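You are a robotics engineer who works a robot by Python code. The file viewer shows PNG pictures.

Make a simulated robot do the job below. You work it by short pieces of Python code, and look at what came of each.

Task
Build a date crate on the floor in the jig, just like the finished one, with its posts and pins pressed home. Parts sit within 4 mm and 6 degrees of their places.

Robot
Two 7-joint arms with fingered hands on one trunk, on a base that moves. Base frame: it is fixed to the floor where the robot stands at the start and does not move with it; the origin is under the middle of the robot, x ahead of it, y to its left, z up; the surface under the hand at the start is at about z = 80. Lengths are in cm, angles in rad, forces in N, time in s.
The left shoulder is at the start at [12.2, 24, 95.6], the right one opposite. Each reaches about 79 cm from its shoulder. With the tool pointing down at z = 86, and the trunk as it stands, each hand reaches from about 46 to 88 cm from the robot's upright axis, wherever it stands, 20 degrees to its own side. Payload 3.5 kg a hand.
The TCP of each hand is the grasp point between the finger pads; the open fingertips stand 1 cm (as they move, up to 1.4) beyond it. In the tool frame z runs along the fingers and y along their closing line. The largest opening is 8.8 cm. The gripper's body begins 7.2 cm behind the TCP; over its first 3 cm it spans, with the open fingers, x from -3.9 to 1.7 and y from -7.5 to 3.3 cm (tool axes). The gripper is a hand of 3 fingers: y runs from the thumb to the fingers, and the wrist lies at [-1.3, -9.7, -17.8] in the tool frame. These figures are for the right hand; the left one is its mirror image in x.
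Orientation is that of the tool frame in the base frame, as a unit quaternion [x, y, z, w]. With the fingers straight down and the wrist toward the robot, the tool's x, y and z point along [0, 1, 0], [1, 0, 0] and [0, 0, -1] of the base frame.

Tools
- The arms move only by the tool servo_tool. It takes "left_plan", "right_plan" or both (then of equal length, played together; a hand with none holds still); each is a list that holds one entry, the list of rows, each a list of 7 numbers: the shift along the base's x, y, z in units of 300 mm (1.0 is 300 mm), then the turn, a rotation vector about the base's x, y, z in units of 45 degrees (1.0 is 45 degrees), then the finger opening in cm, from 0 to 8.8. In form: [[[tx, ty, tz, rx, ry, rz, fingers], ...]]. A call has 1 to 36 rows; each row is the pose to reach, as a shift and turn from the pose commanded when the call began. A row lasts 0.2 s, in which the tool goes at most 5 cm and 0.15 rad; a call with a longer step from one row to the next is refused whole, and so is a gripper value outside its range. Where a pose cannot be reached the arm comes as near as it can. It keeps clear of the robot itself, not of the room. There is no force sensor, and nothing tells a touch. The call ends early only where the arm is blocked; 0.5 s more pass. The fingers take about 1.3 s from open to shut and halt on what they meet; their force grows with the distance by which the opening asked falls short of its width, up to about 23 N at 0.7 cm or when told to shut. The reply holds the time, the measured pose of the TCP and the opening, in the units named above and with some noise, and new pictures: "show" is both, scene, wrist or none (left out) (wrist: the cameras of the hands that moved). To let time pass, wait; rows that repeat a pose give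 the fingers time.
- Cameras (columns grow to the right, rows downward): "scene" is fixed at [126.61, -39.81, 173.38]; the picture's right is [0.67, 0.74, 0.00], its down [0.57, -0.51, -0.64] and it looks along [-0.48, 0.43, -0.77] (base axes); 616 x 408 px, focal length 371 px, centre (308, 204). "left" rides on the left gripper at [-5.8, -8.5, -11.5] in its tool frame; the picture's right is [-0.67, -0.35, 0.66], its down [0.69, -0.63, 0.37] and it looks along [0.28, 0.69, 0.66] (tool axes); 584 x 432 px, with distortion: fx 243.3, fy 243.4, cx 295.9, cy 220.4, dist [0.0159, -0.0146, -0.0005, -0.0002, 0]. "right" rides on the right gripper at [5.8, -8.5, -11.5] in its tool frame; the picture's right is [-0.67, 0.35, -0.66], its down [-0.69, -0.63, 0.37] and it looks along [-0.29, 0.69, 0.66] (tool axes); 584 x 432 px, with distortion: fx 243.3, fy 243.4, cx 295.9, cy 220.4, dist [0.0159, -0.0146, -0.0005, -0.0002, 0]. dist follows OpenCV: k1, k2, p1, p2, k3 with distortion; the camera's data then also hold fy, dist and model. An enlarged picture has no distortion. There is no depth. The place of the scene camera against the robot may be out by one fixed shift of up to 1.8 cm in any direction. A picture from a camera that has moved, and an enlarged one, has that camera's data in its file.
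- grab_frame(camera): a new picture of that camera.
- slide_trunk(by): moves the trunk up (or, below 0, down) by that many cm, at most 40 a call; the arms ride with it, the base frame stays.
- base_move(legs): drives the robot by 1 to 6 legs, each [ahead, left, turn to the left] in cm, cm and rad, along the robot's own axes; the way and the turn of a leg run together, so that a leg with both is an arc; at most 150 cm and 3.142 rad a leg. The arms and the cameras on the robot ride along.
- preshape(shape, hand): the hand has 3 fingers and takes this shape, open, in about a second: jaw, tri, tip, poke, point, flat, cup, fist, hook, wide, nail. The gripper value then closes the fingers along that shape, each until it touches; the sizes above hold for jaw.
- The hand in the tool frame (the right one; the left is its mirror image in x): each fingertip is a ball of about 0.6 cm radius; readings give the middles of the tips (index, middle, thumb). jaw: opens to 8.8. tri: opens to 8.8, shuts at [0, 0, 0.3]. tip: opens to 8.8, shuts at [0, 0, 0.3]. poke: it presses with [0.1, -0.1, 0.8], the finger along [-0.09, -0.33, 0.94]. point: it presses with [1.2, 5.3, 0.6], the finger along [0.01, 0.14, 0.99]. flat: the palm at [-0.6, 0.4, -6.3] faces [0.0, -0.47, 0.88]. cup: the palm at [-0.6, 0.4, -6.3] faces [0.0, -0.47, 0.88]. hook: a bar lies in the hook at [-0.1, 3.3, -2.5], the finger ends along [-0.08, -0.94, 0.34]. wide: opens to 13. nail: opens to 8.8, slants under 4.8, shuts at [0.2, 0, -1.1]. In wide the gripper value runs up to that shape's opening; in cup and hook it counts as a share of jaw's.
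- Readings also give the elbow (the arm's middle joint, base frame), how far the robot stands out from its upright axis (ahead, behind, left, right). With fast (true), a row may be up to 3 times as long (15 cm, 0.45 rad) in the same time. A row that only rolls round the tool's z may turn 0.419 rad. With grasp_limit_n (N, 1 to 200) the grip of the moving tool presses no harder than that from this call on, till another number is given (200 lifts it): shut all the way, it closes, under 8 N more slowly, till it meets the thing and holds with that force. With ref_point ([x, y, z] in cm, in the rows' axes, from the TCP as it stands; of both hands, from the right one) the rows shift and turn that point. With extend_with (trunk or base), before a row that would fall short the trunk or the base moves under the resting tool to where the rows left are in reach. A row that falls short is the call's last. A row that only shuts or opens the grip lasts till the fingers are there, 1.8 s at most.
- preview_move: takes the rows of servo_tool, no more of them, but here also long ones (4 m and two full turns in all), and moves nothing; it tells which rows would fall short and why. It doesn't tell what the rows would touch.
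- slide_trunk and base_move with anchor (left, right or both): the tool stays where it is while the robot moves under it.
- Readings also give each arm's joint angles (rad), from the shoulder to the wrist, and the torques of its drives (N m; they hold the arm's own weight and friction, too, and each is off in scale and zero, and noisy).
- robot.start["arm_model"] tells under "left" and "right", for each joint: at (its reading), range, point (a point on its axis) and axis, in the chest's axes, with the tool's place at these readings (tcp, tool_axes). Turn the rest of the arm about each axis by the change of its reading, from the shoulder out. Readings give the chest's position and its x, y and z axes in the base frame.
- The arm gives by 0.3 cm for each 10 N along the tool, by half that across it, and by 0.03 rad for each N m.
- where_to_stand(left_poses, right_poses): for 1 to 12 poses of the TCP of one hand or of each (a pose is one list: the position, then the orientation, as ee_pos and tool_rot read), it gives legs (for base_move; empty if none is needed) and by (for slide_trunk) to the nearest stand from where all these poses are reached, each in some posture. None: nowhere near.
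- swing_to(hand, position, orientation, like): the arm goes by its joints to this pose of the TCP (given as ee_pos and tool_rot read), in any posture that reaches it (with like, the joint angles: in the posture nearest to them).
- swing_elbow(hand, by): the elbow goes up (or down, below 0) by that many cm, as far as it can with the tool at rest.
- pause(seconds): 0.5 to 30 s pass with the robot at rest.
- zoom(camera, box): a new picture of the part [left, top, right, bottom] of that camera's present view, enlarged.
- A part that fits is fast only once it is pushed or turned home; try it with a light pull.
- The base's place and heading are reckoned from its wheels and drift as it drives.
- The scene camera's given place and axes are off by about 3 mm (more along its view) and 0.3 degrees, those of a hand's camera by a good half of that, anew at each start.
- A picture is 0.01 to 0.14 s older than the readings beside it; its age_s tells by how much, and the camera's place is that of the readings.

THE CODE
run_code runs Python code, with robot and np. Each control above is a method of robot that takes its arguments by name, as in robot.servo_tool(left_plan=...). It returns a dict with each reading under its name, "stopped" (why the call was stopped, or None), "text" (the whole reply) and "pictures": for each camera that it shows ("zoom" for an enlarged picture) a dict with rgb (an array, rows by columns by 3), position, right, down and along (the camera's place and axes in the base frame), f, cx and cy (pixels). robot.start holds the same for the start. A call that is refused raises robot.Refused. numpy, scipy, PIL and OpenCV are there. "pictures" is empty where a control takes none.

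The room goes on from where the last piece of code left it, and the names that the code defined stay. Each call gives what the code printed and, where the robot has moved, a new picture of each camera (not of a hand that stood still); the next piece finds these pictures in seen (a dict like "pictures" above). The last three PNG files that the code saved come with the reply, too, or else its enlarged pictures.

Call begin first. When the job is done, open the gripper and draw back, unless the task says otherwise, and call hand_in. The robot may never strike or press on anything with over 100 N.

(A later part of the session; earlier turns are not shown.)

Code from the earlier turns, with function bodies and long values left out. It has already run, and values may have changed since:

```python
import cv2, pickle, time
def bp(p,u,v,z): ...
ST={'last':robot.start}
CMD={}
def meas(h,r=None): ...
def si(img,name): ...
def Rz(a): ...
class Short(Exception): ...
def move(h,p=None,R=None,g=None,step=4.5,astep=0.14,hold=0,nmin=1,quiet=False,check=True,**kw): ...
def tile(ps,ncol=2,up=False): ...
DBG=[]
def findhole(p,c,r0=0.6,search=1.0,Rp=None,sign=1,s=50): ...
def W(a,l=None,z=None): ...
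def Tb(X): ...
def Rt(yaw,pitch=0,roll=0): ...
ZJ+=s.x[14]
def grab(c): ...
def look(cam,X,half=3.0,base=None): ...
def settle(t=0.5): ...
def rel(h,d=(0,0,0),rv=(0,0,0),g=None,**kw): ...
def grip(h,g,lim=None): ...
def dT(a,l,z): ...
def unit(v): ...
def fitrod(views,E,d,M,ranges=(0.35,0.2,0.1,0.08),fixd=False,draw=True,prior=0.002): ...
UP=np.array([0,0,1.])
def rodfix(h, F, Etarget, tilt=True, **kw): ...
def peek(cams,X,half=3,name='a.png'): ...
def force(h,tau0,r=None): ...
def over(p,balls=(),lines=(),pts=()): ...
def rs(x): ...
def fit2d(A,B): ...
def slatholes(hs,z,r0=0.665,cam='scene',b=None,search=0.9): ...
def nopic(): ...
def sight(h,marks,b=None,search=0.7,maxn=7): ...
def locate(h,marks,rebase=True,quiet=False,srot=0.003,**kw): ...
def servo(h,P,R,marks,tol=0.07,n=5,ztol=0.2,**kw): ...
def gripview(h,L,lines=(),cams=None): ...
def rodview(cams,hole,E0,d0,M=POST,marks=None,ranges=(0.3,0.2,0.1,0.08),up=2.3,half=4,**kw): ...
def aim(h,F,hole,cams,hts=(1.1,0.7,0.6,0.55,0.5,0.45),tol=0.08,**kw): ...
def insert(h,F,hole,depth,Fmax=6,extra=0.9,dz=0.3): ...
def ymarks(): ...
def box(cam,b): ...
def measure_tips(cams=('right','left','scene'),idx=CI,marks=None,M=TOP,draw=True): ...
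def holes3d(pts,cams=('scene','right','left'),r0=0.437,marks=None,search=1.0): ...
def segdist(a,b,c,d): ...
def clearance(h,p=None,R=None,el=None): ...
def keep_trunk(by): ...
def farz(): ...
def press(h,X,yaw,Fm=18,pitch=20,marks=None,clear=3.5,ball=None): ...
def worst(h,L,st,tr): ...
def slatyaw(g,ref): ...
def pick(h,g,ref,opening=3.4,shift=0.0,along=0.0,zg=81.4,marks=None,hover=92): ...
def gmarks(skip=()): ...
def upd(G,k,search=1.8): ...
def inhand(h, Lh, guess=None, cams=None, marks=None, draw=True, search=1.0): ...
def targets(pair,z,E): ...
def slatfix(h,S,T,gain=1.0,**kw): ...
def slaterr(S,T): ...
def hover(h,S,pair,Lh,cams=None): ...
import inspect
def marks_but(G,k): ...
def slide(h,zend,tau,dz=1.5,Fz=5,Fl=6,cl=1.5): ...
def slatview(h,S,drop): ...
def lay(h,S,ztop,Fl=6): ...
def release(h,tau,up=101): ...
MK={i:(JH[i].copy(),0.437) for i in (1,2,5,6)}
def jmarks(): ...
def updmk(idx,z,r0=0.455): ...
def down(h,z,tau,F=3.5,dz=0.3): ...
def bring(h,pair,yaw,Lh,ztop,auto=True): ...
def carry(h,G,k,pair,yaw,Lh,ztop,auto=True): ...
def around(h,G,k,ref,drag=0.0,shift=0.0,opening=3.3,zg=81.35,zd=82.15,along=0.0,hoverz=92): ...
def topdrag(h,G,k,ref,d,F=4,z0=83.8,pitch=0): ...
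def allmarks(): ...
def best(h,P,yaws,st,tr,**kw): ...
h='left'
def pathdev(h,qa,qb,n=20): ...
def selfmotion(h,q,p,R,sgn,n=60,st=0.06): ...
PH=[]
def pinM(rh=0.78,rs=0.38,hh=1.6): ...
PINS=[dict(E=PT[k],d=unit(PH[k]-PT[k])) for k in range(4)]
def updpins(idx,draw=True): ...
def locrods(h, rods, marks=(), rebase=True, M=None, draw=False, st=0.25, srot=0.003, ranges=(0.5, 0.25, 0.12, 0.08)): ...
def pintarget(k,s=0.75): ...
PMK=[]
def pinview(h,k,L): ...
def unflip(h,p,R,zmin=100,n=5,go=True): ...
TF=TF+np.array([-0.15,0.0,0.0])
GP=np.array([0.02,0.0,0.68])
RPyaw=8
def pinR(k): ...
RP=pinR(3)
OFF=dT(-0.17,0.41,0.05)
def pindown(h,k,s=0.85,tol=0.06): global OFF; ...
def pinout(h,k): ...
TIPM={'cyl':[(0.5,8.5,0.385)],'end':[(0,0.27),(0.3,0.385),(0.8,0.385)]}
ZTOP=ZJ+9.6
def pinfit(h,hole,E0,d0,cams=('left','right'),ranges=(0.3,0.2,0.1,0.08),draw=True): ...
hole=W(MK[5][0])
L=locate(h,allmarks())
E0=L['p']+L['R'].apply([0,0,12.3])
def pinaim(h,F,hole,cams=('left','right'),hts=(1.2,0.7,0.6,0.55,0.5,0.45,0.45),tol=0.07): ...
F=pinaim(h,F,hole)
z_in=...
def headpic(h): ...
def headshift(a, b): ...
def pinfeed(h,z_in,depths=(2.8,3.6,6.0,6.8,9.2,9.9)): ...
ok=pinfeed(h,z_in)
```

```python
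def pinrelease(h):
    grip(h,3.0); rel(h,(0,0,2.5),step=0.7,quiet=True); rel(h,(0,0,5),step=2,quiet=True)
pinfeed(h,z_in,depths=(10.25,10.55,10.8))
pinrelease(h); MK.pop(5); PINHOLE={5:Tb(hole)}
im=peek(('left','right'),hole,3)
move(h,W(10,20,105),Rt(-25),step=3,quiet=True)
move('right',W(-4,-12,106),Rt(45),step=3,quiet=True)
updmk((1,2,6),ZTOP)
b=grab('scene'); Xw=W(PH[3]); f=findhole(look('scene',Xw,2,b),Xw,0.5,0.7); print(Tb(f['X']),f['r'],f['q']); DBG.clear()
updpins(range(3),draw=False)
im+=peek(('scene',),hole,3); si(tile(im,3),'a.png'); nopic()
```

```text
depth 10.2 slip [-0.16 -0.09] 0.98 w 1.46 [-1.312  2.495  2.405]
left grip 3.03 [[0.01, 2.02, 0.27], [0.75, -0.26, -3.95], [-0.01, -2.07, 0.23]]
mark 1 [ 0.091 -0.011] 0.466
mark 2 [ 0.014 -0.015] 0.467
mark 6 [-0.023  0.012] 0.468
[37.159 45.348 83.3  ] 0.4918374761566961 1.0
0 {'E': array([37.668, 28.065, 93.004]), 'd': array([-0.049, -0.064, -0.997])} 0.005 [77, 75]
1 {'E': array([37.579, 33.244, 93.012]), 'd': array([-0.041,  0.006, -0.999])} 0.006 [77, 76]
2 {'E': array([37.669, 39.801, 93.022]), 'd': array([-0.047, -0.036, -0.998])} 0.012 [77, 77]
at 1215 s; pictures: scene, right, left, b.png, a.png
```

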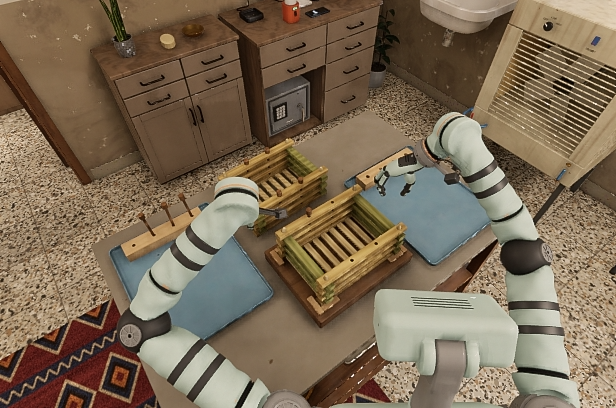

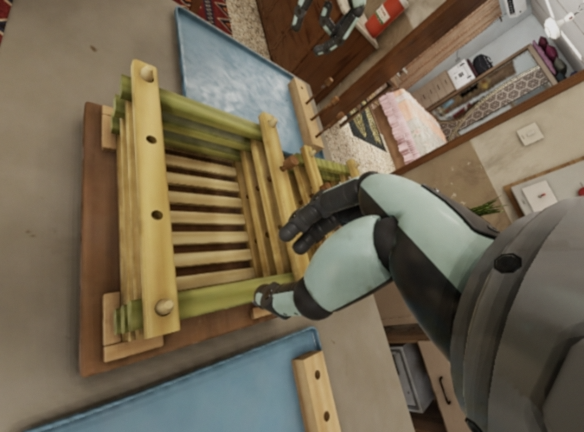

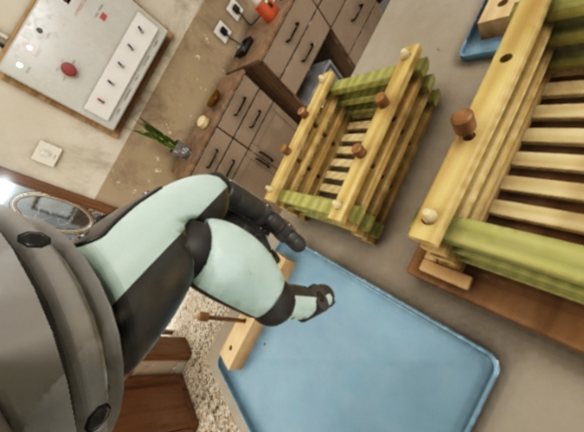

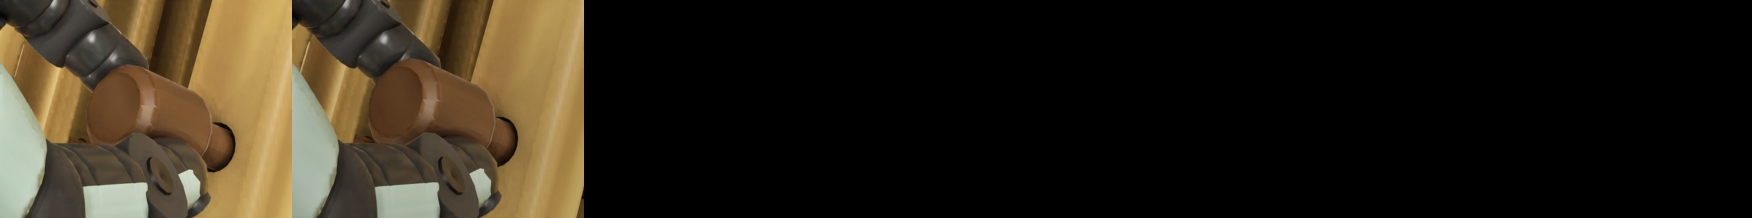

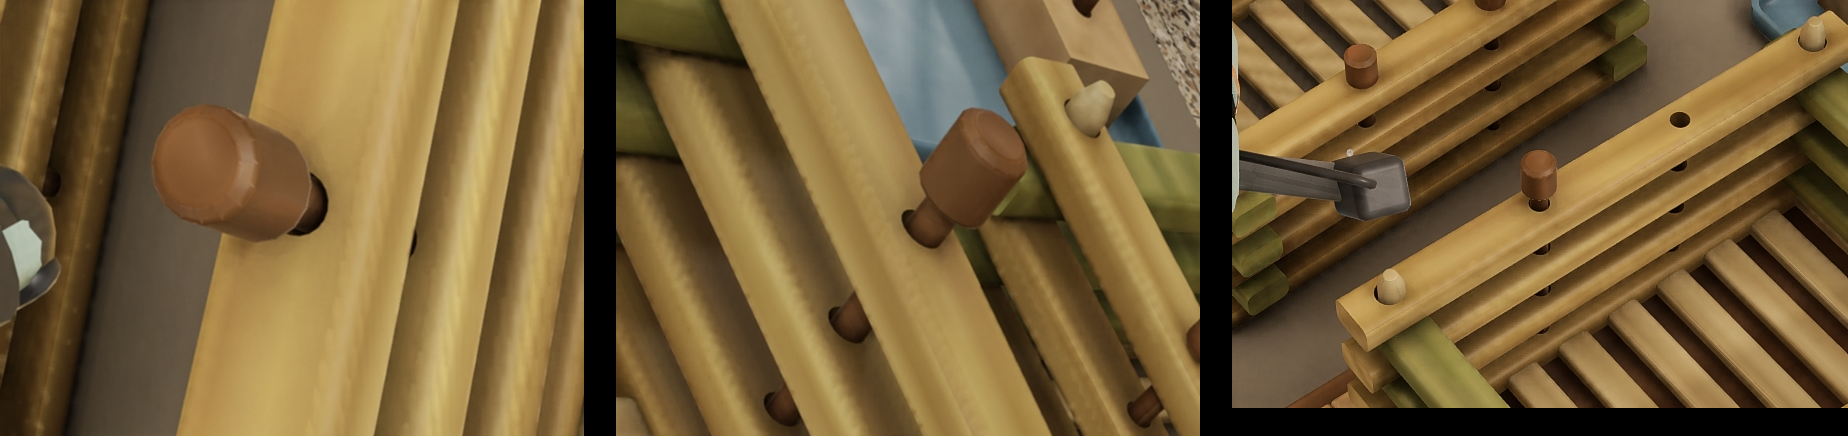

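```python
PMK=[(Tb(f['X']),0.492)]
def pinfetch(h,k):
    global RP
    RP=pinR(k); T=pintarget(k,0.85)
    move(h,W(24,min(36,PINS[k]['E'][1]),102),Rt(RPyaw),g=3.0,step=3,astep=0.1,quiet=True)
    move(h,T+[0,0,4],RP,step=2,astep=0.08,quiet=True); print(ST['last'][h+'_joint angles'])
    L=locrods(h,[p_ for p_ in PINS if p_],PMK,ranges=(0.5,0.3,0.2,0.12,0.08))
    L=pindown(h,k); lat,al,dz=L['R'].inv().apply(W(PINS[k]['E']+PINS[k]['d']*0.85)-L['p'])-GP
    if abs(lat)<0.09 and abs(al)<0.25 and abs(dz)<0.25:
        grip(h,2.1,4); grip(h,0,4); settle(0.7); print(ST['last'][h+'_grip_width'],ST['last'][h+'_fingertips'])
    pinview(h,k,L)
pinfetch(h,2)
```

```text
[1.878, 1.274, -0.703, 0.407, 1.421, -1.665, 0.764]
left rods [77, 72, 77] holes 0 true [37.591 39.872 97.035] true-meas [-0.034  0.38   0.135] true-cmd [-0.072  0.098  0.183] med 0.006
left rods [76, 75, 77] holes 0 true [37.793 39.79  95.484] true-meas [-0.015  0.337  0.144] true-cmd [ 0.007 -0.079  0.035] med 0.006
left rods [76, 77, 77] holes 0 true [38.007 39.975 94.808] true-meas [0.218 0.373 0.248] true-cmd [0.264 0.139 0.258] med 0.005
left rods [77, 76, 72] holes 0 true [37.507 39.698 92.815] true-meas [-0.028  0.371  0.065] true-cmd [-0.164 -0.082 -0.188] med 0.005
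  x 0.05 y 0.16 z -0.05
left grip 2.15 [[0.05, 1.56, 0.29], [0.7, -0.29, -3.97], [-0.02, -1.68, 0.25]]
left grip 1.3 [[-0.03, 1.12, 0.36], [0.7, -0.27, -4.39], [0.01, -1.33, 0.17]]
1.3 [[-0.03, 1.12, 0.36], [0.76, -0.25, -4.55], [0.01, -1.33, 0.17]]
at 1227 s; pictures: scene, left, a.png
```

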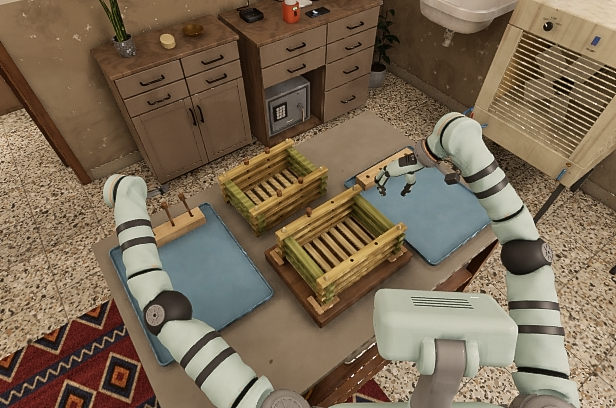

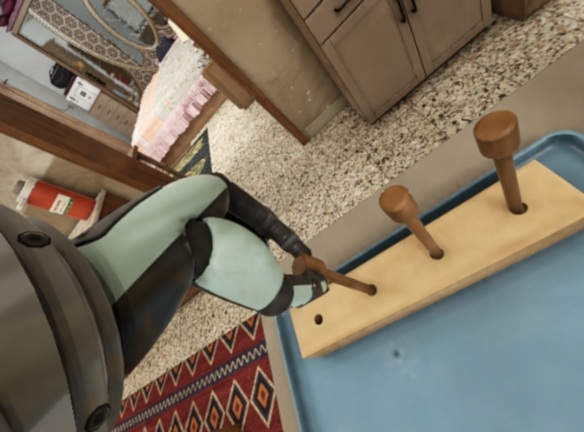

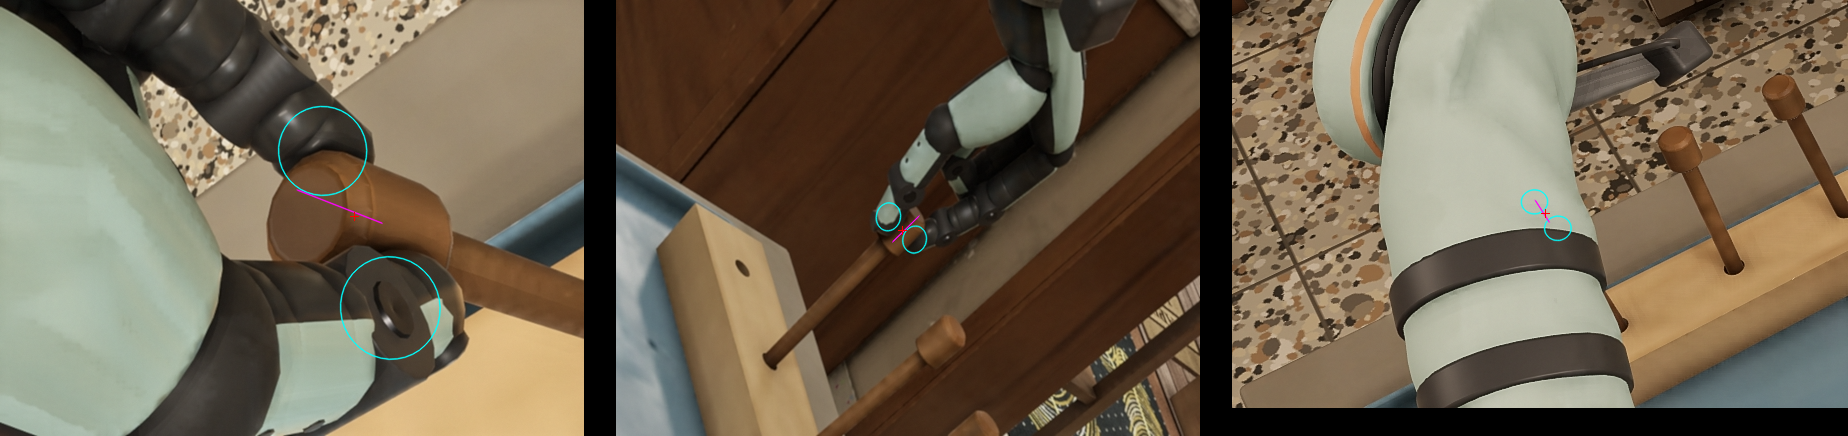

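```python
def pinout(h,k):
    up=-Rz(TF[2]).apply(PINS[k]['d'])
    rel(h,up*1.5,step=0.4,quiet=True); rel(h,up*2.4,step=0.6,quiet=True); w=ST['last'][h+'_grip_width']; print('width',w,ST['last'][h+'_joint angles'])
    if w<1.1: raise Short('pin lost')
    PINS[k]=None; c=Tb(CMD[h]['p'])
    move(h,W(c[0]-3,c[1],c[2]+1.2),Rt(RPyaw),step=0.8,astep=0.02,quiet=True)
    move(h,W(27,min(c[1],38),102),Rt(0),step=1.5,astep=0.04,quiet=True); print(ST['last'][h+'_grip_width'],ST['last'][h+'_joint angles'])
def pinbring(h,i,yaw,rp,ryaw,cams=('left','right')):
    move(h,W(17,24,111.5),Rt(-20),step=2.5,astep=0.06,quiet=True); print(ST['last'][h+'_joint angles'],ST['last'][h+'_grip_width'])
    move('right',W(*rp),Rt(ryaw),step=3,quiet=True)
    X=MK[i][0].copy(); updmk([j for j in MK],ZTOP)
    if i not in MK: MK[i]=(X,0.465)
    hole=W(MK[i][0])
    move(h,hole+[0,0,16.5],Rt(yaw),step=2.5,astep=0.06,quiet=True); move(h,hole+[0,0,15],step=1,quiet=True); print(ST['last'][h+'_joint angles'],ST['last'][h+'_grip_width'])
    L=locate(h,allmarks()); E0=L['p']+L['R'].apply([0,0,12.3])
    F=pinfit(h,hole,E0,UP,cams,ranges=(0.7,0.4,0.2,0.1,0.08)); print('tool',L['R'].inv().apply(F['E']-L['p'])); nopic(); return F,hole
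pinout(h,2)
F,hole=pinbring(h,6,-40,(-4,-20,103),30)
```

```text
width 1.3 [1.873, 1.264, -0.684, 0.393, 1.4, -1.663, 0.766]
1.3 [1.517, 1.679, -0.557, 1.312, 1.874, -1.955, 1.244]
[1.993, 1.449, -0.681, 1.435, 2.211, -2.416, 1.541] 1.29
mark 1 [ 0.091 -0.011] 0.466
mark 2 [ 0.014 -0.015] 0.466
mark 6 [-0.023  0.013] 0.468
[2.19, 0.74, -0.737, 1.059, 1.876, -2.239, 1.403] 1.29
left n 4 true [  8.71   -3.876 109.704] true-meas [0.105 0.152 0.004] true-cmd [-0.004 -0.074 -0.282] rot [-0.001  0.002  0.001] rot-cmd [ 0.003 -0.001  0.002] res 0.011
tip-hole [-0.362  0.181  2.534] axis [ 0.025 -0.006  1.   ] 0.011 [89, 89] w 1.29
tool [-0.067 -0.425 12.185]
at 1241 s; pictures: scene, right, left, a.png
```

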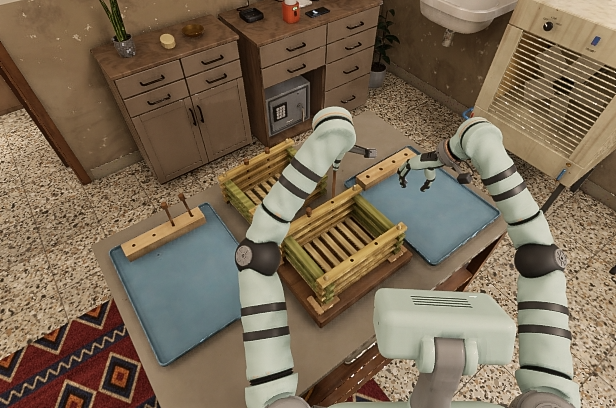

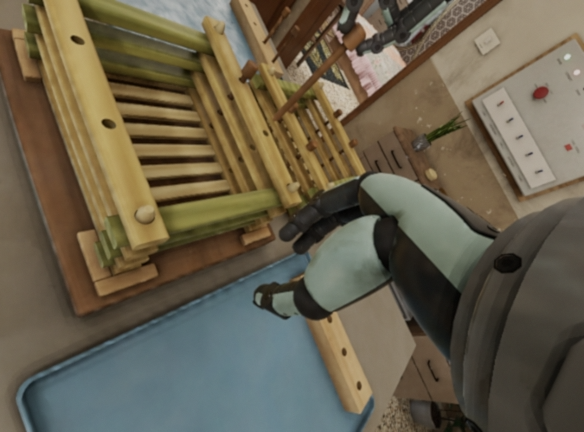

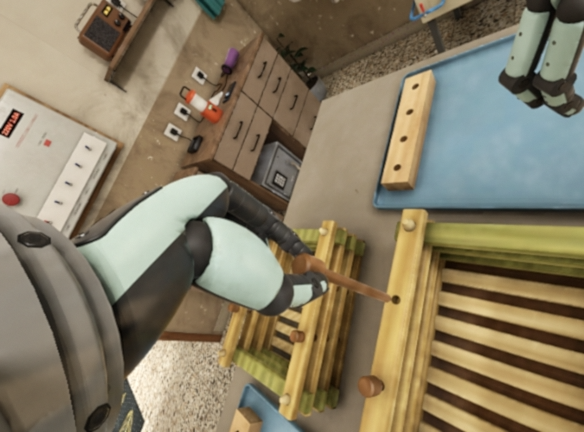

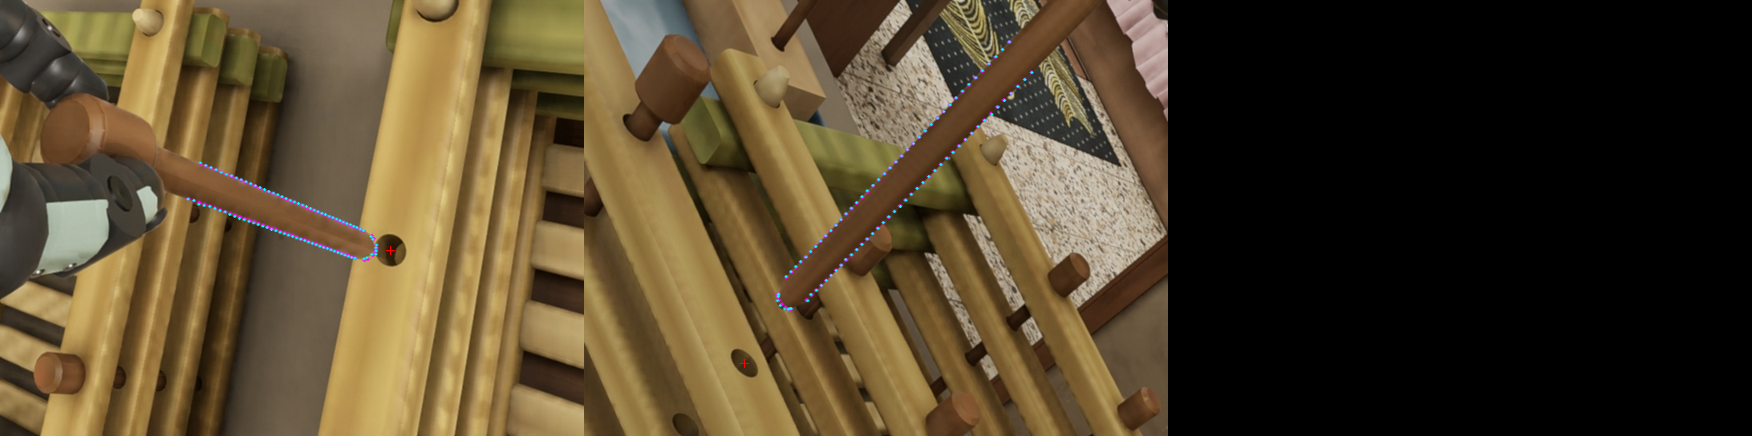

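```python
def pininsert(h,F,hole,cams):
    F=pinaim(h,F,hole,cams)
    if np.hypot(*(F['E']-hole)[:2])>0.1: print('not centred'); return False,None
    e=hole-F['E']; z_in=CMD[h]['p'][2]+e[2]
    rel(h,(e[0]*0.5,e[1]*0.5,e[2]+0.25),step=0.2,quiet=True,check=False)
    ok=pinfeed(h,z_in,depths=(0.3,0.8,2.8,3.6,6.0,6.8,9.2,9.7,10.0))
    peek(('left','right','scene'),hole-[0,0,2],7,'a.png'); nopic(); return ok,z_in
ok,z_in=pininsert(h,F,hole,('left','right','scene'))
```

```text
tip-hole [-0.133 -0.011  1.289] axis [0.004 0.002 1.   ] 0.008 [89, 89, 89] w 1.29
tip-hole [ 0.071 -0.136  0.671] axis [-0.     0.005  1.   ] 0.021 [89, 89, 89] w 1.21
tip-hole [ 0.187 -0.366  0.562] axis [-0.013  0.025  1.   ] 0.013 [89, 89, 89] w 1.19
tip-hole [ 0.195 -0.028  0.559] axis [-0.018  0.003  1.   ] 0.016 [89, 89, 89] w 1.19
tip-hole [-0.022  0.211  0.503] axis [ 0.    -0.016  1.   ] 0.016 [89, 89, 89] w 1.17
tip-hole [-0.106  0.093  0.381] axis [ 0.001 -0.018  1.   ] 0.021 [89, 89, 89] w 1.17
tip-hole [-0.018  0.048  0.434] axis [-0.001 -0.017  1.   ] 0.021 [89, 89, 89] w 1.17
depth 0.3 slip [0. 0.] 0.99 w 1.17 [-0.681  2.697 -0.182]
depth 0.8 slip [0. 0.] 0.98 w 1.17 [-0.246  0.852 -0.074]
depth 2.8 slip [0.   0.04] 0.88 w 1.17 [ 0.158  1.332 -0.118]
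depth 3.6 slip [ 0.   -0.01] 0.98 w 1.17 [ 0.105  0.714 -0.813]
depth 6.0 slip [-0.01  0.07] 0.85 w 1.17 [-0.492  0.081 -0.891]
depth 6.8 slip [0.   0.01] 0.94 w 1.17 [-0.354  0.258 -0.775]
depth 9.2 slip [-0.02  0.08] 0.85 w 1.17 [-0.258  0.283 -1.02 ]
depth 9.7 slip [ 0.03 -0.02] 0.85 w 1.17 [ 0.867 -2.058 -1.266]
depth 10.0 slip [0.   0.03] 0.84 w 1.13 [ 0.293 -0.768 -0.464]
at 1257 s; pictures: scene, left, b.png, a.png
```

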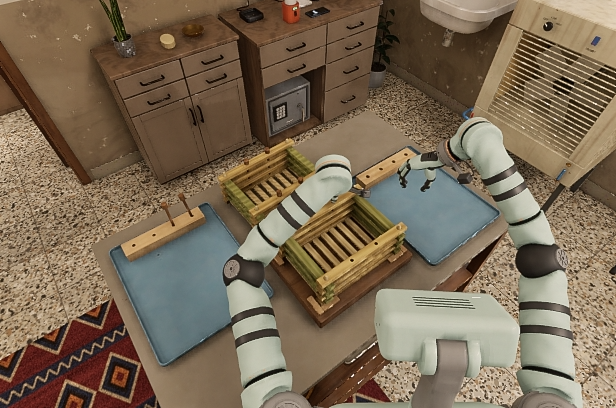

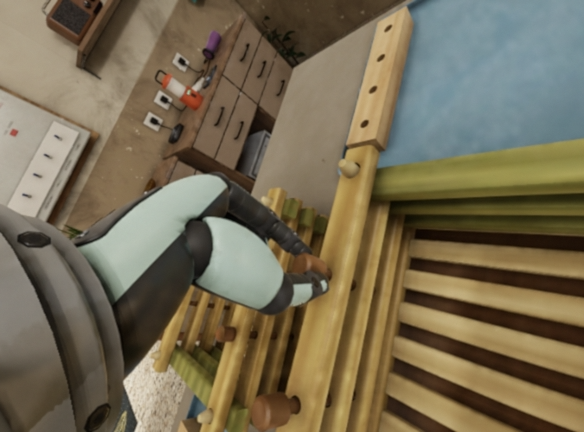

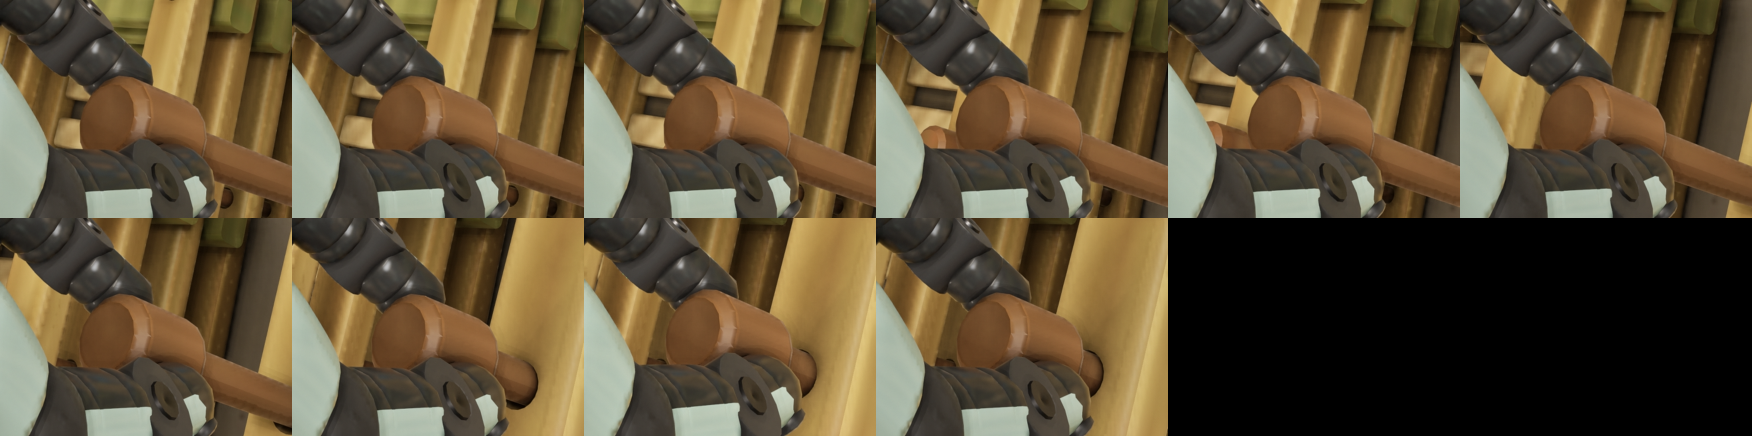

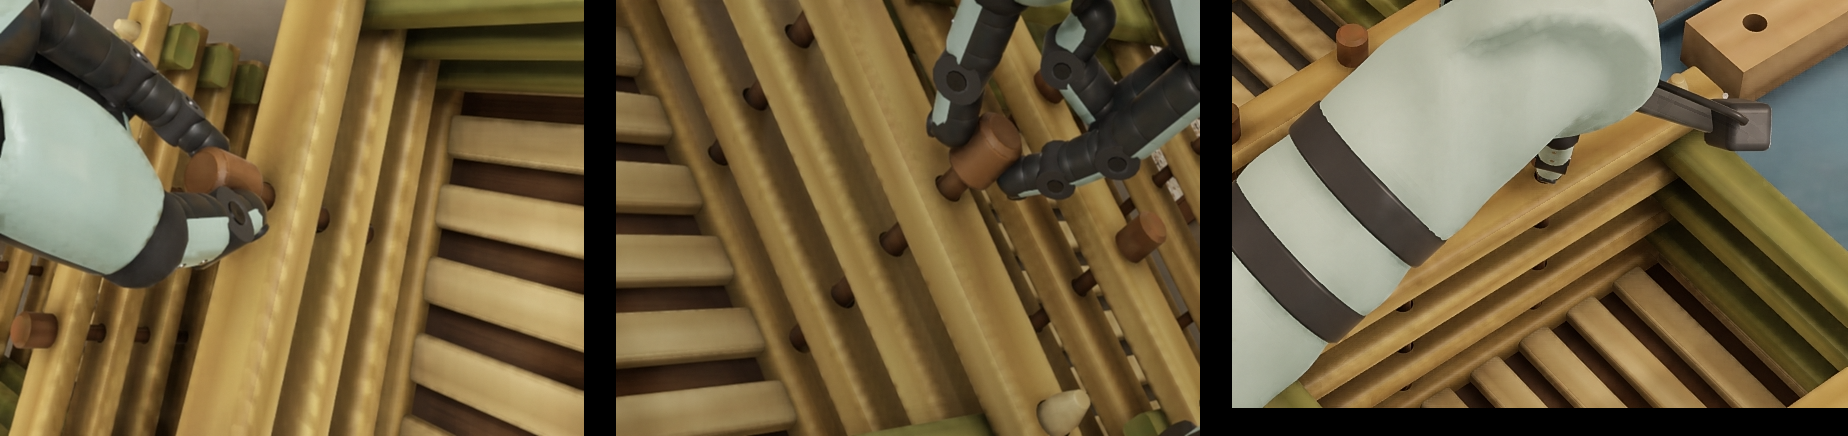

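```python
pinrelease(h); MK.pop(6); PINHOLE[6]=Tb(hole)
move(h,W(10,20,105),Rt(-25),step=3,quiet=True)
move('right',W(-4,-12,106),Rt(45),step=3,quiet=True)
updmk((1,2),ZTOP)
b=grab('scene'); Xw=W(PH[2]); f=findhole(look('scene',Xw,2,b),Xw,0.5,0.7); print(Tb(f['X']),f['r'],f['q']); DBG.clear(); PMK.append((Tb(f['X']),0.492))
updpins(range(2),draw=False)
GP=np.array([-0.03,0,0.68]); RPyaw=3
pinfetch(h,1)
```

```text
left grip 2.74 [[0.09, 2.13, 0.4], [0.67, -0.3, -4.0], [-0.05, -2.1, 0.31]]
mark 1 [ 0.091 -0.011] 0.466
mark 2 [ 0.015 -0.015] 0.467
[37.143 39.345 83.3  ] 0.49496061012137993 1.0
0 {'E': array([37.664, 28.08 , 92.959]), 'd': array([-0.06 , -0.066, -0.996])} 0.008 [77, 76]
1 {'E': array([37.575, 33.252, 92.965]), 'd': array([-0.049,  0.005, -0.999])} 0.006 [77, 77]
[1.929, 1.154, -0.705, 0.379, 1.368, -1.667, 0.761]
left rods [77, 77] holes 1 true [37.597 33.173 97.118] true-meas [-0.003  0.364  0.108] true-cmd [ 0.032 -0.11   0.322] med 0.012
left rods [77, 77] holes 1 true [37.759 33.483 95.257] true-meas [0.063 0.267 0.027] true-cmd [ 0.067  0.213 -0.135] med 0.012
left rods [77, 77] holes 1 true [37.713 33.252 94.788] true-meas [0.061 0.31  0.168] true-cmd [ 0.065 -0.022  0.295] med 0.011
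left rods [77, 74] holes 1 true [37.421 33.206 92.783] true-meas [0.011 0.238 0.173] true-cmd [-0.151 -0.076 -0.163] med 0.009
  x 0.07 y 0.14 z -0.02
left rods [77, 74] holes 1 true [37.265 33.299 92.696] true-meas [-0.238  0.205  0.036] true-cmd [-0.254  0.029 -0.082] med 0.009
  x -0.03 y 0.29 z -0.11
left rods [77, 74] holes 1 true [37.531 33.422 92.72 ] true-meas [-0.079  0.271 -0.05 ] true-cmd [ 0.057  0.132 -0.046] med 0.009
  x -0.14 y 0.02 z -0.08
left rods [77, 74] holes 1 true [37.683 33.392 92.816] true-meas [-0.045  0.384  0.096] true-cmd [0.147 0.079 0.096] med 0.008
  x -0.10 y -0.13 z 0.03
left rods [77, 72] holes 1 true [37.731 33.089 92.762] true-meas [0.13  0.31  0.082] true-cmd [ 0.132 -0.219 -0.057] med 0.009
  x 0.21 y -0.16 z -0.03
left rods [77, 72] holes 1 true [37.427 33.35  92.843] true-meas [-0.009  0.32   0.093] true-cmd [-0.184  0.101  0.075] med 0.009
  x -0.07 y 0.13 z 0.04
left grip 1.93 [[-0.1, 1.61, 0.47], [0.8, -0.28, -3.94], [-0.07, -1.56, 0.25]]
left grip 1.01 [[0.03, 1.11, 0.47], [0.72, -0.25, -4.27], [0.04, -1.12, 0.32]]
0.82 [[-0.14, 1.12, 0.37], [0.7, -0.3, -4.49], [-0.02, -1.3, 0.38]]
at 1278 s; pictures: scene, right, left, a.png
```

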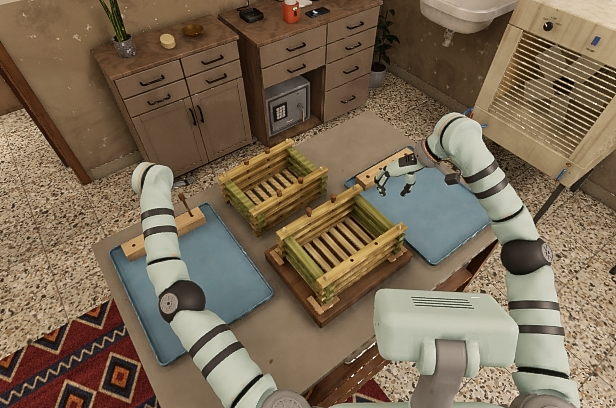

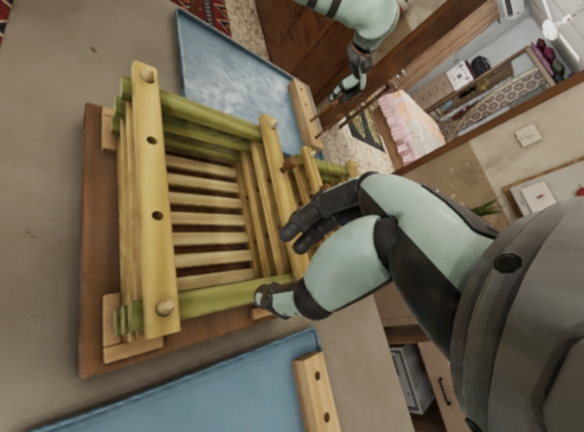

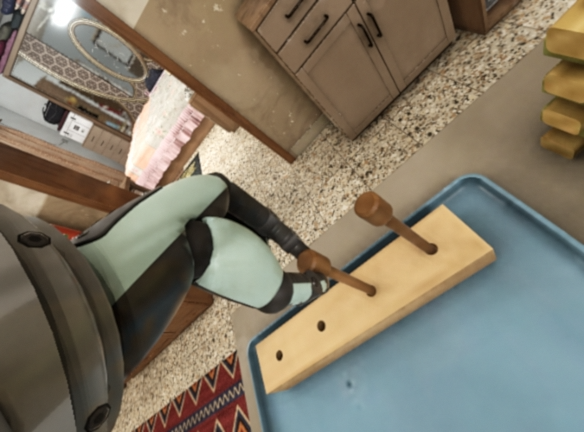

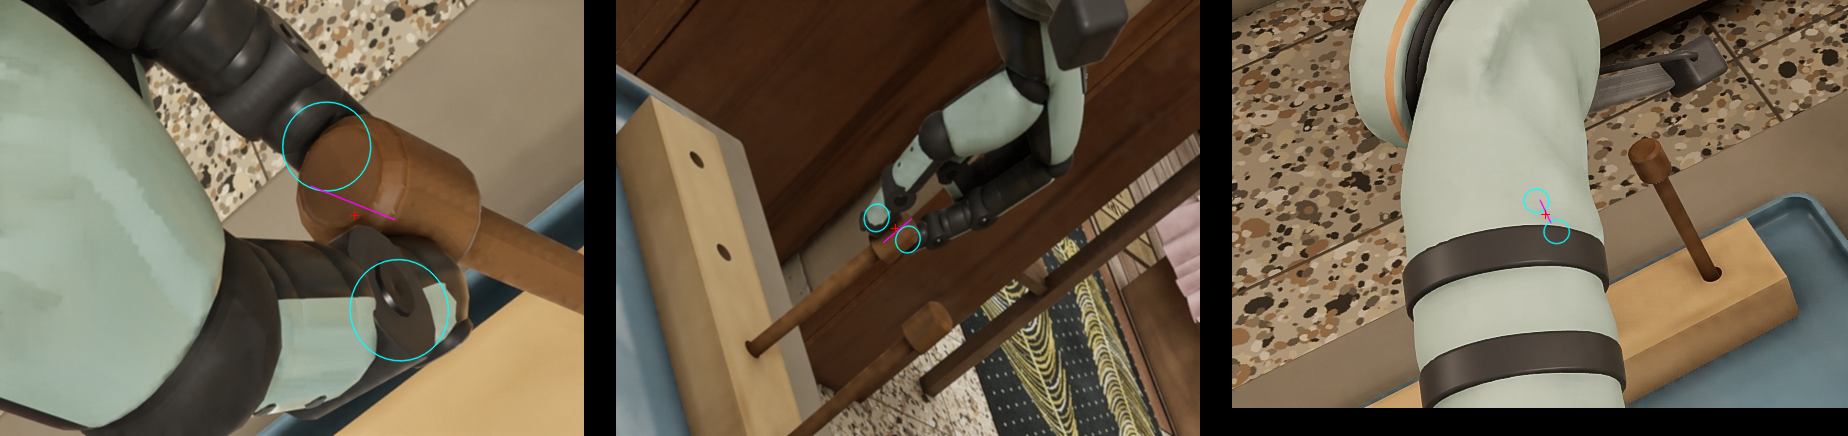

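```python
grip(h,3.0); rel(h,(0,0,1.5),step=0.5,quiet=True); rel(h,dT(-2,0,2),step=1,quiet=True)
move(h,W(22,38,101),Rt(0),step=2.5,quiet=True)
move(h,W(12,22,104),Rt(-25),step=3,quiet=True)
z=look('scene',W(37.3,33,90),6); si(tile([over(z,[],[],[W(PINS[1]['E'])])],1),'a.png'); nopic()
```

```text
left grip 2.71 [[-0.02, 2.12, 0.36], [0.78, -0.36, -3.93], [-0.01, -2.13, 0.3]]
at 1286 s; pictures: scene, left, a.png
```

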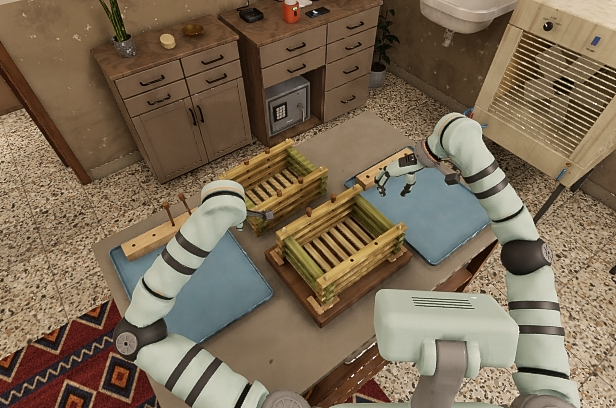

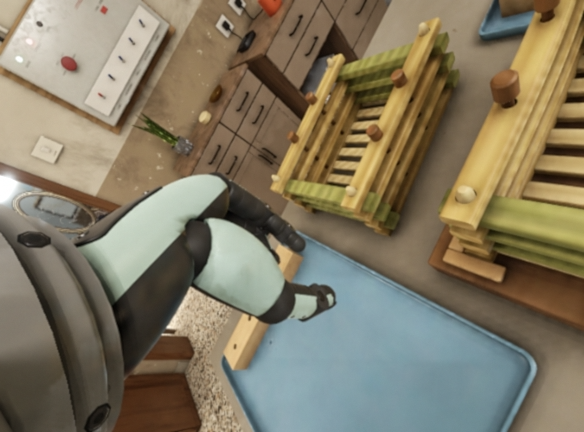

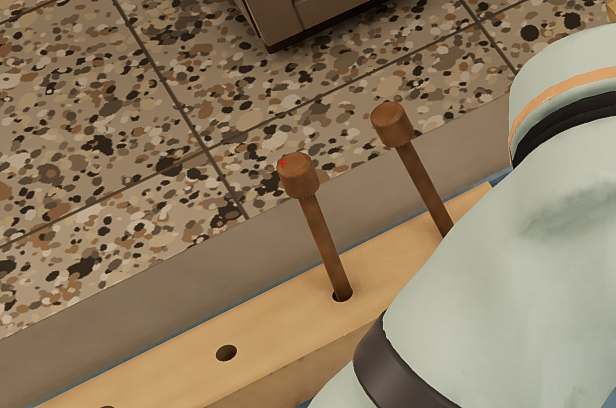

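```python
E1=Tb(bp(z,295,163,92.96)); PINS[1]=dict(E=E1,d=unit(PH[1]-E1)); updpins([1],draw=False)
GP=np.array([0.02,0,0.68])
def pinR(k): return Rt(RPyaw,1.0)
def pindown(h,k,s=0.85,tol=0.04):
    global OFF
    T=pintarget(k,s); rods=[p_ for p_ in PINS if p_]; up=UP
    def loc():
        global OFF
        c=CMD[h]['p'].copy(); L=locrods(h,rods,PMK)
        if np.linalg.norm(L['p']-c)>0.7: CMD[h]['p']=c; raise Short('odd fit')
        OFF=0.6*OFF+0.4*(L['p']-meas(h)[0]); return L
    move(h,T+up*2.6,RP,step=0.7,quiet=True); L=loc()
    move(h,T+up*1.7,RP,step=0.4,quiet=True); L=loc()
    if np.hypot(*(L['p']-T-up*1.7)[:2])>0.35: raise Short('off')
    move(h,T+up*0.15,RP,step=0.3,quiet=True)
    for i in range(12):
        L=loc(); lat,al,dz=L['R'].inv().apply(W(PINS[k]['E']+PINS[k]['d']*s)-L['p'])-GP; print('  x %.2f y %.2f z %.2f'%(lat,al,dz))
        if abs(lat)<tol and abs(al)<0.16 and abs(dz)<0.2: break
        if i<11: move(h,L['p']+L['R'].apply([lat*0.7,al*0.6*(abs(al)>0.08),dz*0.6*(abs(dz)>0.1)]),L['R'],quiet=True,nmin=2,check=False)
    return L
src=inspect.getsource(pinfetch).replace("abs(lat)<0.09","abs(lat)<0.05"); exec(src)
pinfetch(h,1)
```

```text
1 {'E': array([37.358, 32.833, 92.934]), 'd': array([-0.023,  0.043, -0.999])} 0.007 [77, 76]
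[1.763, 1.232, -0.616, 0.663, 1.37, -1.703, 0.92]
left rods [77, 77] holes 1 true [37.316 32.789 96.681] true-meas [0.041 0.24  0.061] true-cmd [-0.012 -0.06  -0.084] med 0.008
left rods [77, 77] holes 1 true [37.438 32.815 95.301] true-meas [0.019 0.327 0.041] true-cmd [ 0.11  -0.034 -0.064] med 0.008
left rods [77, 77] holes 1 true [37.236 33.158 94.591] true-meas [0.021 0.452 0.111] true-cmd [-0.092  0.309  0.126] med 0.008
left rods [77, 70] holes 1 true [37.458 32.725 92.92 ] true-meas [-0.002  0.265  0.13 ] true-cmd [ 0.13  -0.124  0.005] med 0.006
  x 0.13 y -0.13 z 0.15
left rods [77, 71] holes 1 true [37.422 32.553 92.756] true-meas [ 0.028  0.166 -0.014] true-cmd [ 0.045 -0.26  -0.071] med 0.007
  x 0.30 y -0.08 z -0.01
left rods [77, 72] holes 1 true [37.427 32.827 92.809] true-meas [0.16  0.308 0.129] true-cmd [0.065 0.065 0.055] med 0.005
  x 0.03 y -0.10 z 0.04
left grip 2.15 [[0.07, 1.22, 0.22], [0.74, -0.21, -4.22], [-0.01, -1.41, 0.2]]
left grip 1.16 [[-0.14, 1.19, 0.4], [0.67, -0.27, -4.27], [0.01, -1.26, 0.26]]
1.02 [[-0.14, 1.19, 0.4], [0.73, -0.28, -4.5], [0.01, -1.26, 0.26]]
at 1298 s; pictures: scene, left, a.png
```

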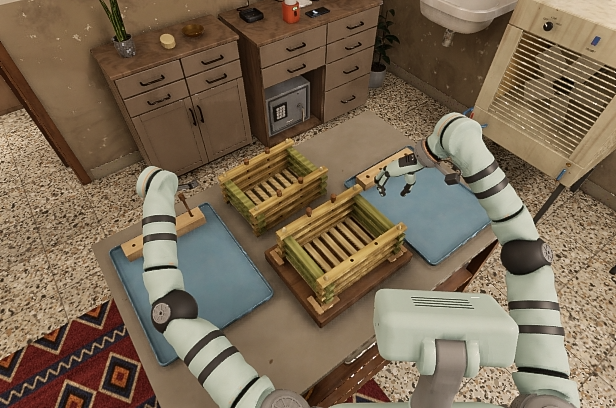

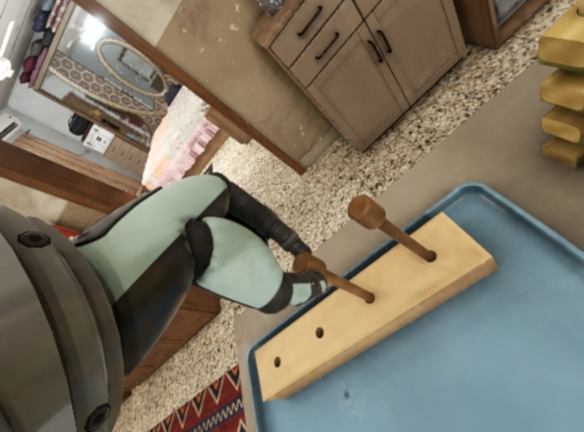

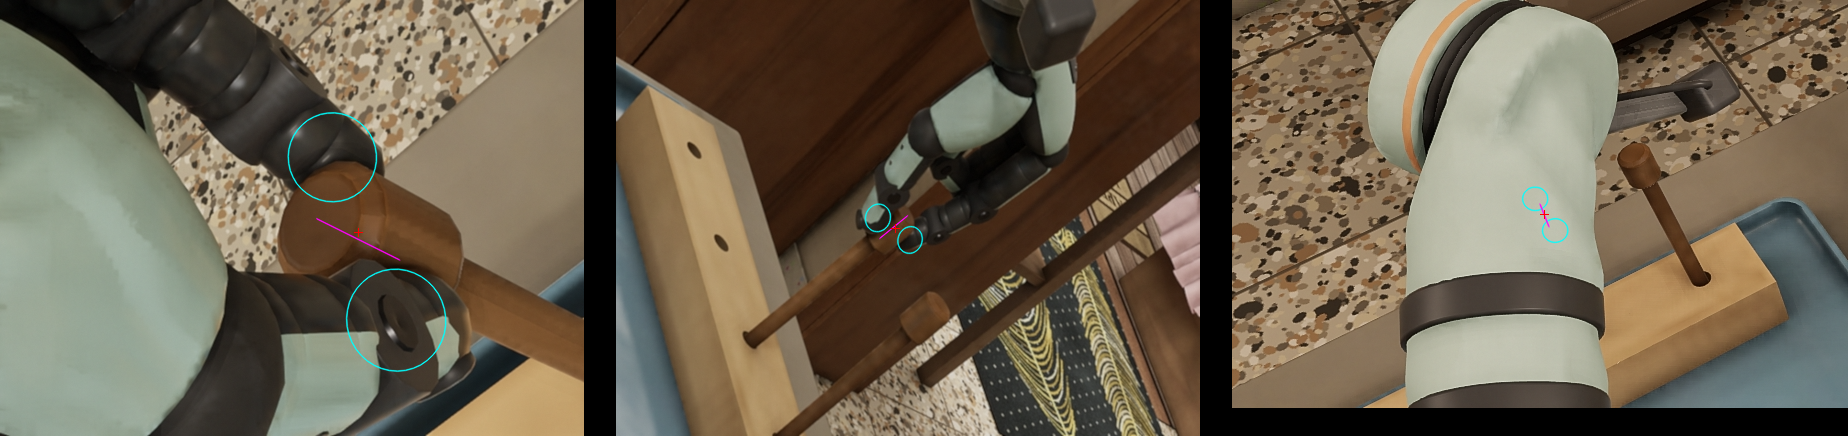

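```python
a=headpic(h); settle(2.0); b=headpic(h); s,q=headshift(a,b); print(s,q,ST['last'][h+'_grip_width'],ST['last'][h+'_fingertips'])
exec(inspect.getsource(pinout).replace("w<1.1","w<0.7")); exec(inspect.getsource(pinfeed).replace("w<1.15","w<0.7"))
if np.hypot(*s)<0.04:
    pinout(h,1); print(headshift(a,headpic(h)))
    F,hole=pinbring(h,1,-60,(-12,-17,103),48); print(headshift(a,headpic(h))); nopic()
```

```text
[ 0.026 -0.043] 0.9788013100624084 1.13 [[-0.14, 1.19, 0.4], [0.74, -0.27, -4.58], [-0.1, -1.19, 0.13]]
at 1300 s; pictures: scene, 6522_zoom.png, 6524_zoom.png
```

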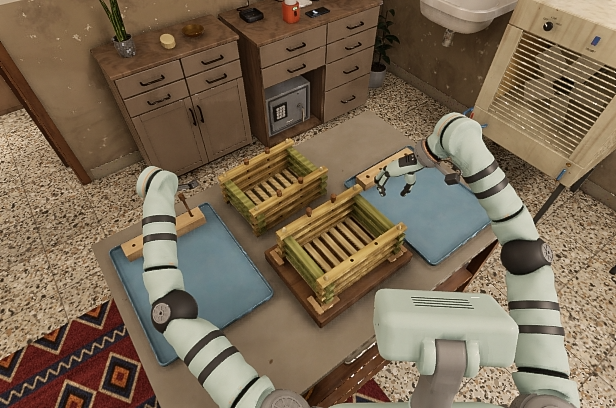

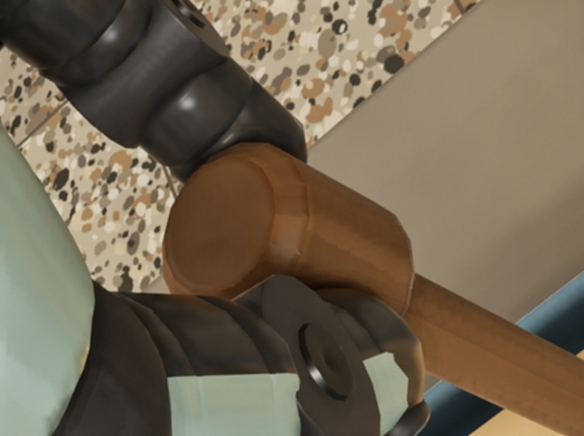

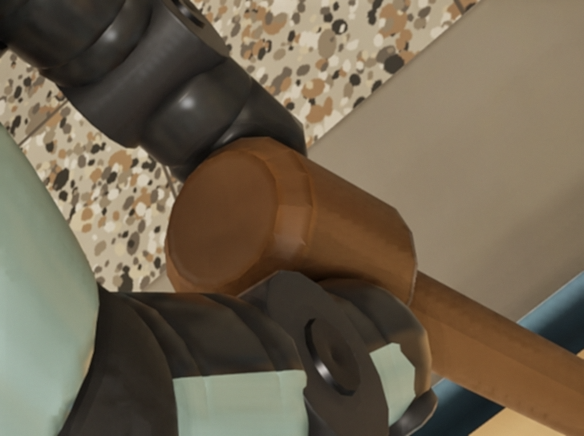

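```python
for i in range(3):
    settle(1.5); c=headpic(h); print(headshift(a,c),ST['last'][h+'_grip_width'],ST['last'][h+'_fingertips'])
si(tile([a,b,c],3),'a.png'); nopic()
```

```text
(array([ 0.026, -0.043]), 0.9776453375816345) 1.1 [[-0.14, 1.19, 0.4], [0.74, -0.27, -4.58], [-0.2, -1.32, 0.35]]
(array([0.034, 0.   ]), 0.9879469871520996) 1.07 [[-0.14, 1.19, 0.4], [0.74, -0.27, -4.58], [0.01, -1.31, 0.28]]
(array([0.034, 0.   ]), 0.9879977703094482) 1.07 [[-0.14, 1.19, 0.4], [0.74, -0.27, -4.58], [0.01, -1.31, 0.28]]
at 1304 s; pictures: scene, a.png
```

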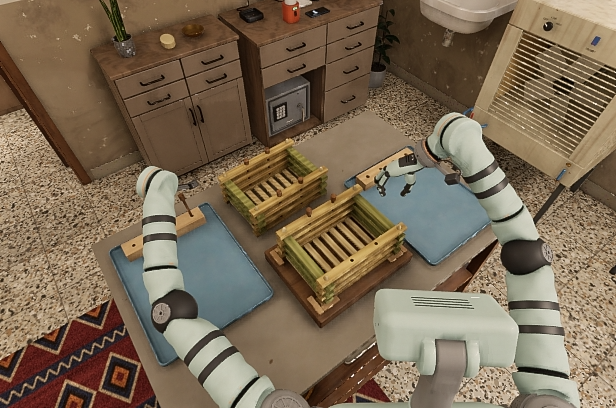

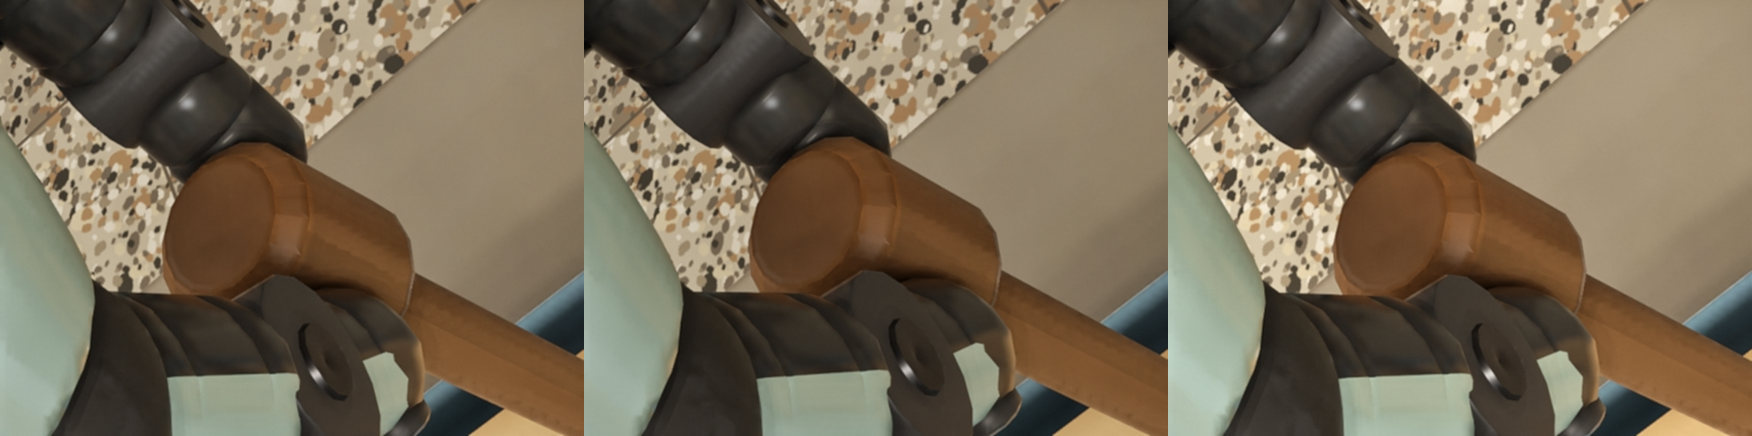

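```python
pinout(h,1); print(headshift(a,headpic(h)))
F,hole=pinbring(h,1,-60,(-12,-17,103),48); print(headshift(a,headpic(h))); nopic()
```

```text
width 1.06 [1.74, 1.239, -0.595, 0.695, 1.367, -1.707, 0.935]
1.06 [1.576, 1.52, -0.508, 1.319, 1.812, -2.108, 1.395]
(array([ 0.026, -0.009]), 0.9111021161079407)
[1.969, 1.435, -0.637, 1.436, 2.222, -2.454, 1.564] 1.06
mark 1 [ 0.091 -0.011] 0.466
mark 2 [ 0.015 -0.015] 0.466
[2.152, 0.99, -0.696, 1.813, 2.407, -2.316, 1.765] 1.04
left n 5 true [ -8.477   3.718 109.766] true-meas [0.08  0.097 0.046] true-cmd [-0.158 -0.139 -0.219] rot [0.001 0.002 0.003] rot-cmd [ 0.001  0.    -0.002] res 0.003
tip-hole [-0.533  0.031  2.347] axis [-0.011 -0.053  0.999] 0.009 [72, 88] w 1.04
tool [-0.24  -0.324 12.434]
(array([0.009, 0.009]), 0.5025249123573303)
at 1318 s; pictures: scene, right, left, a.png
```

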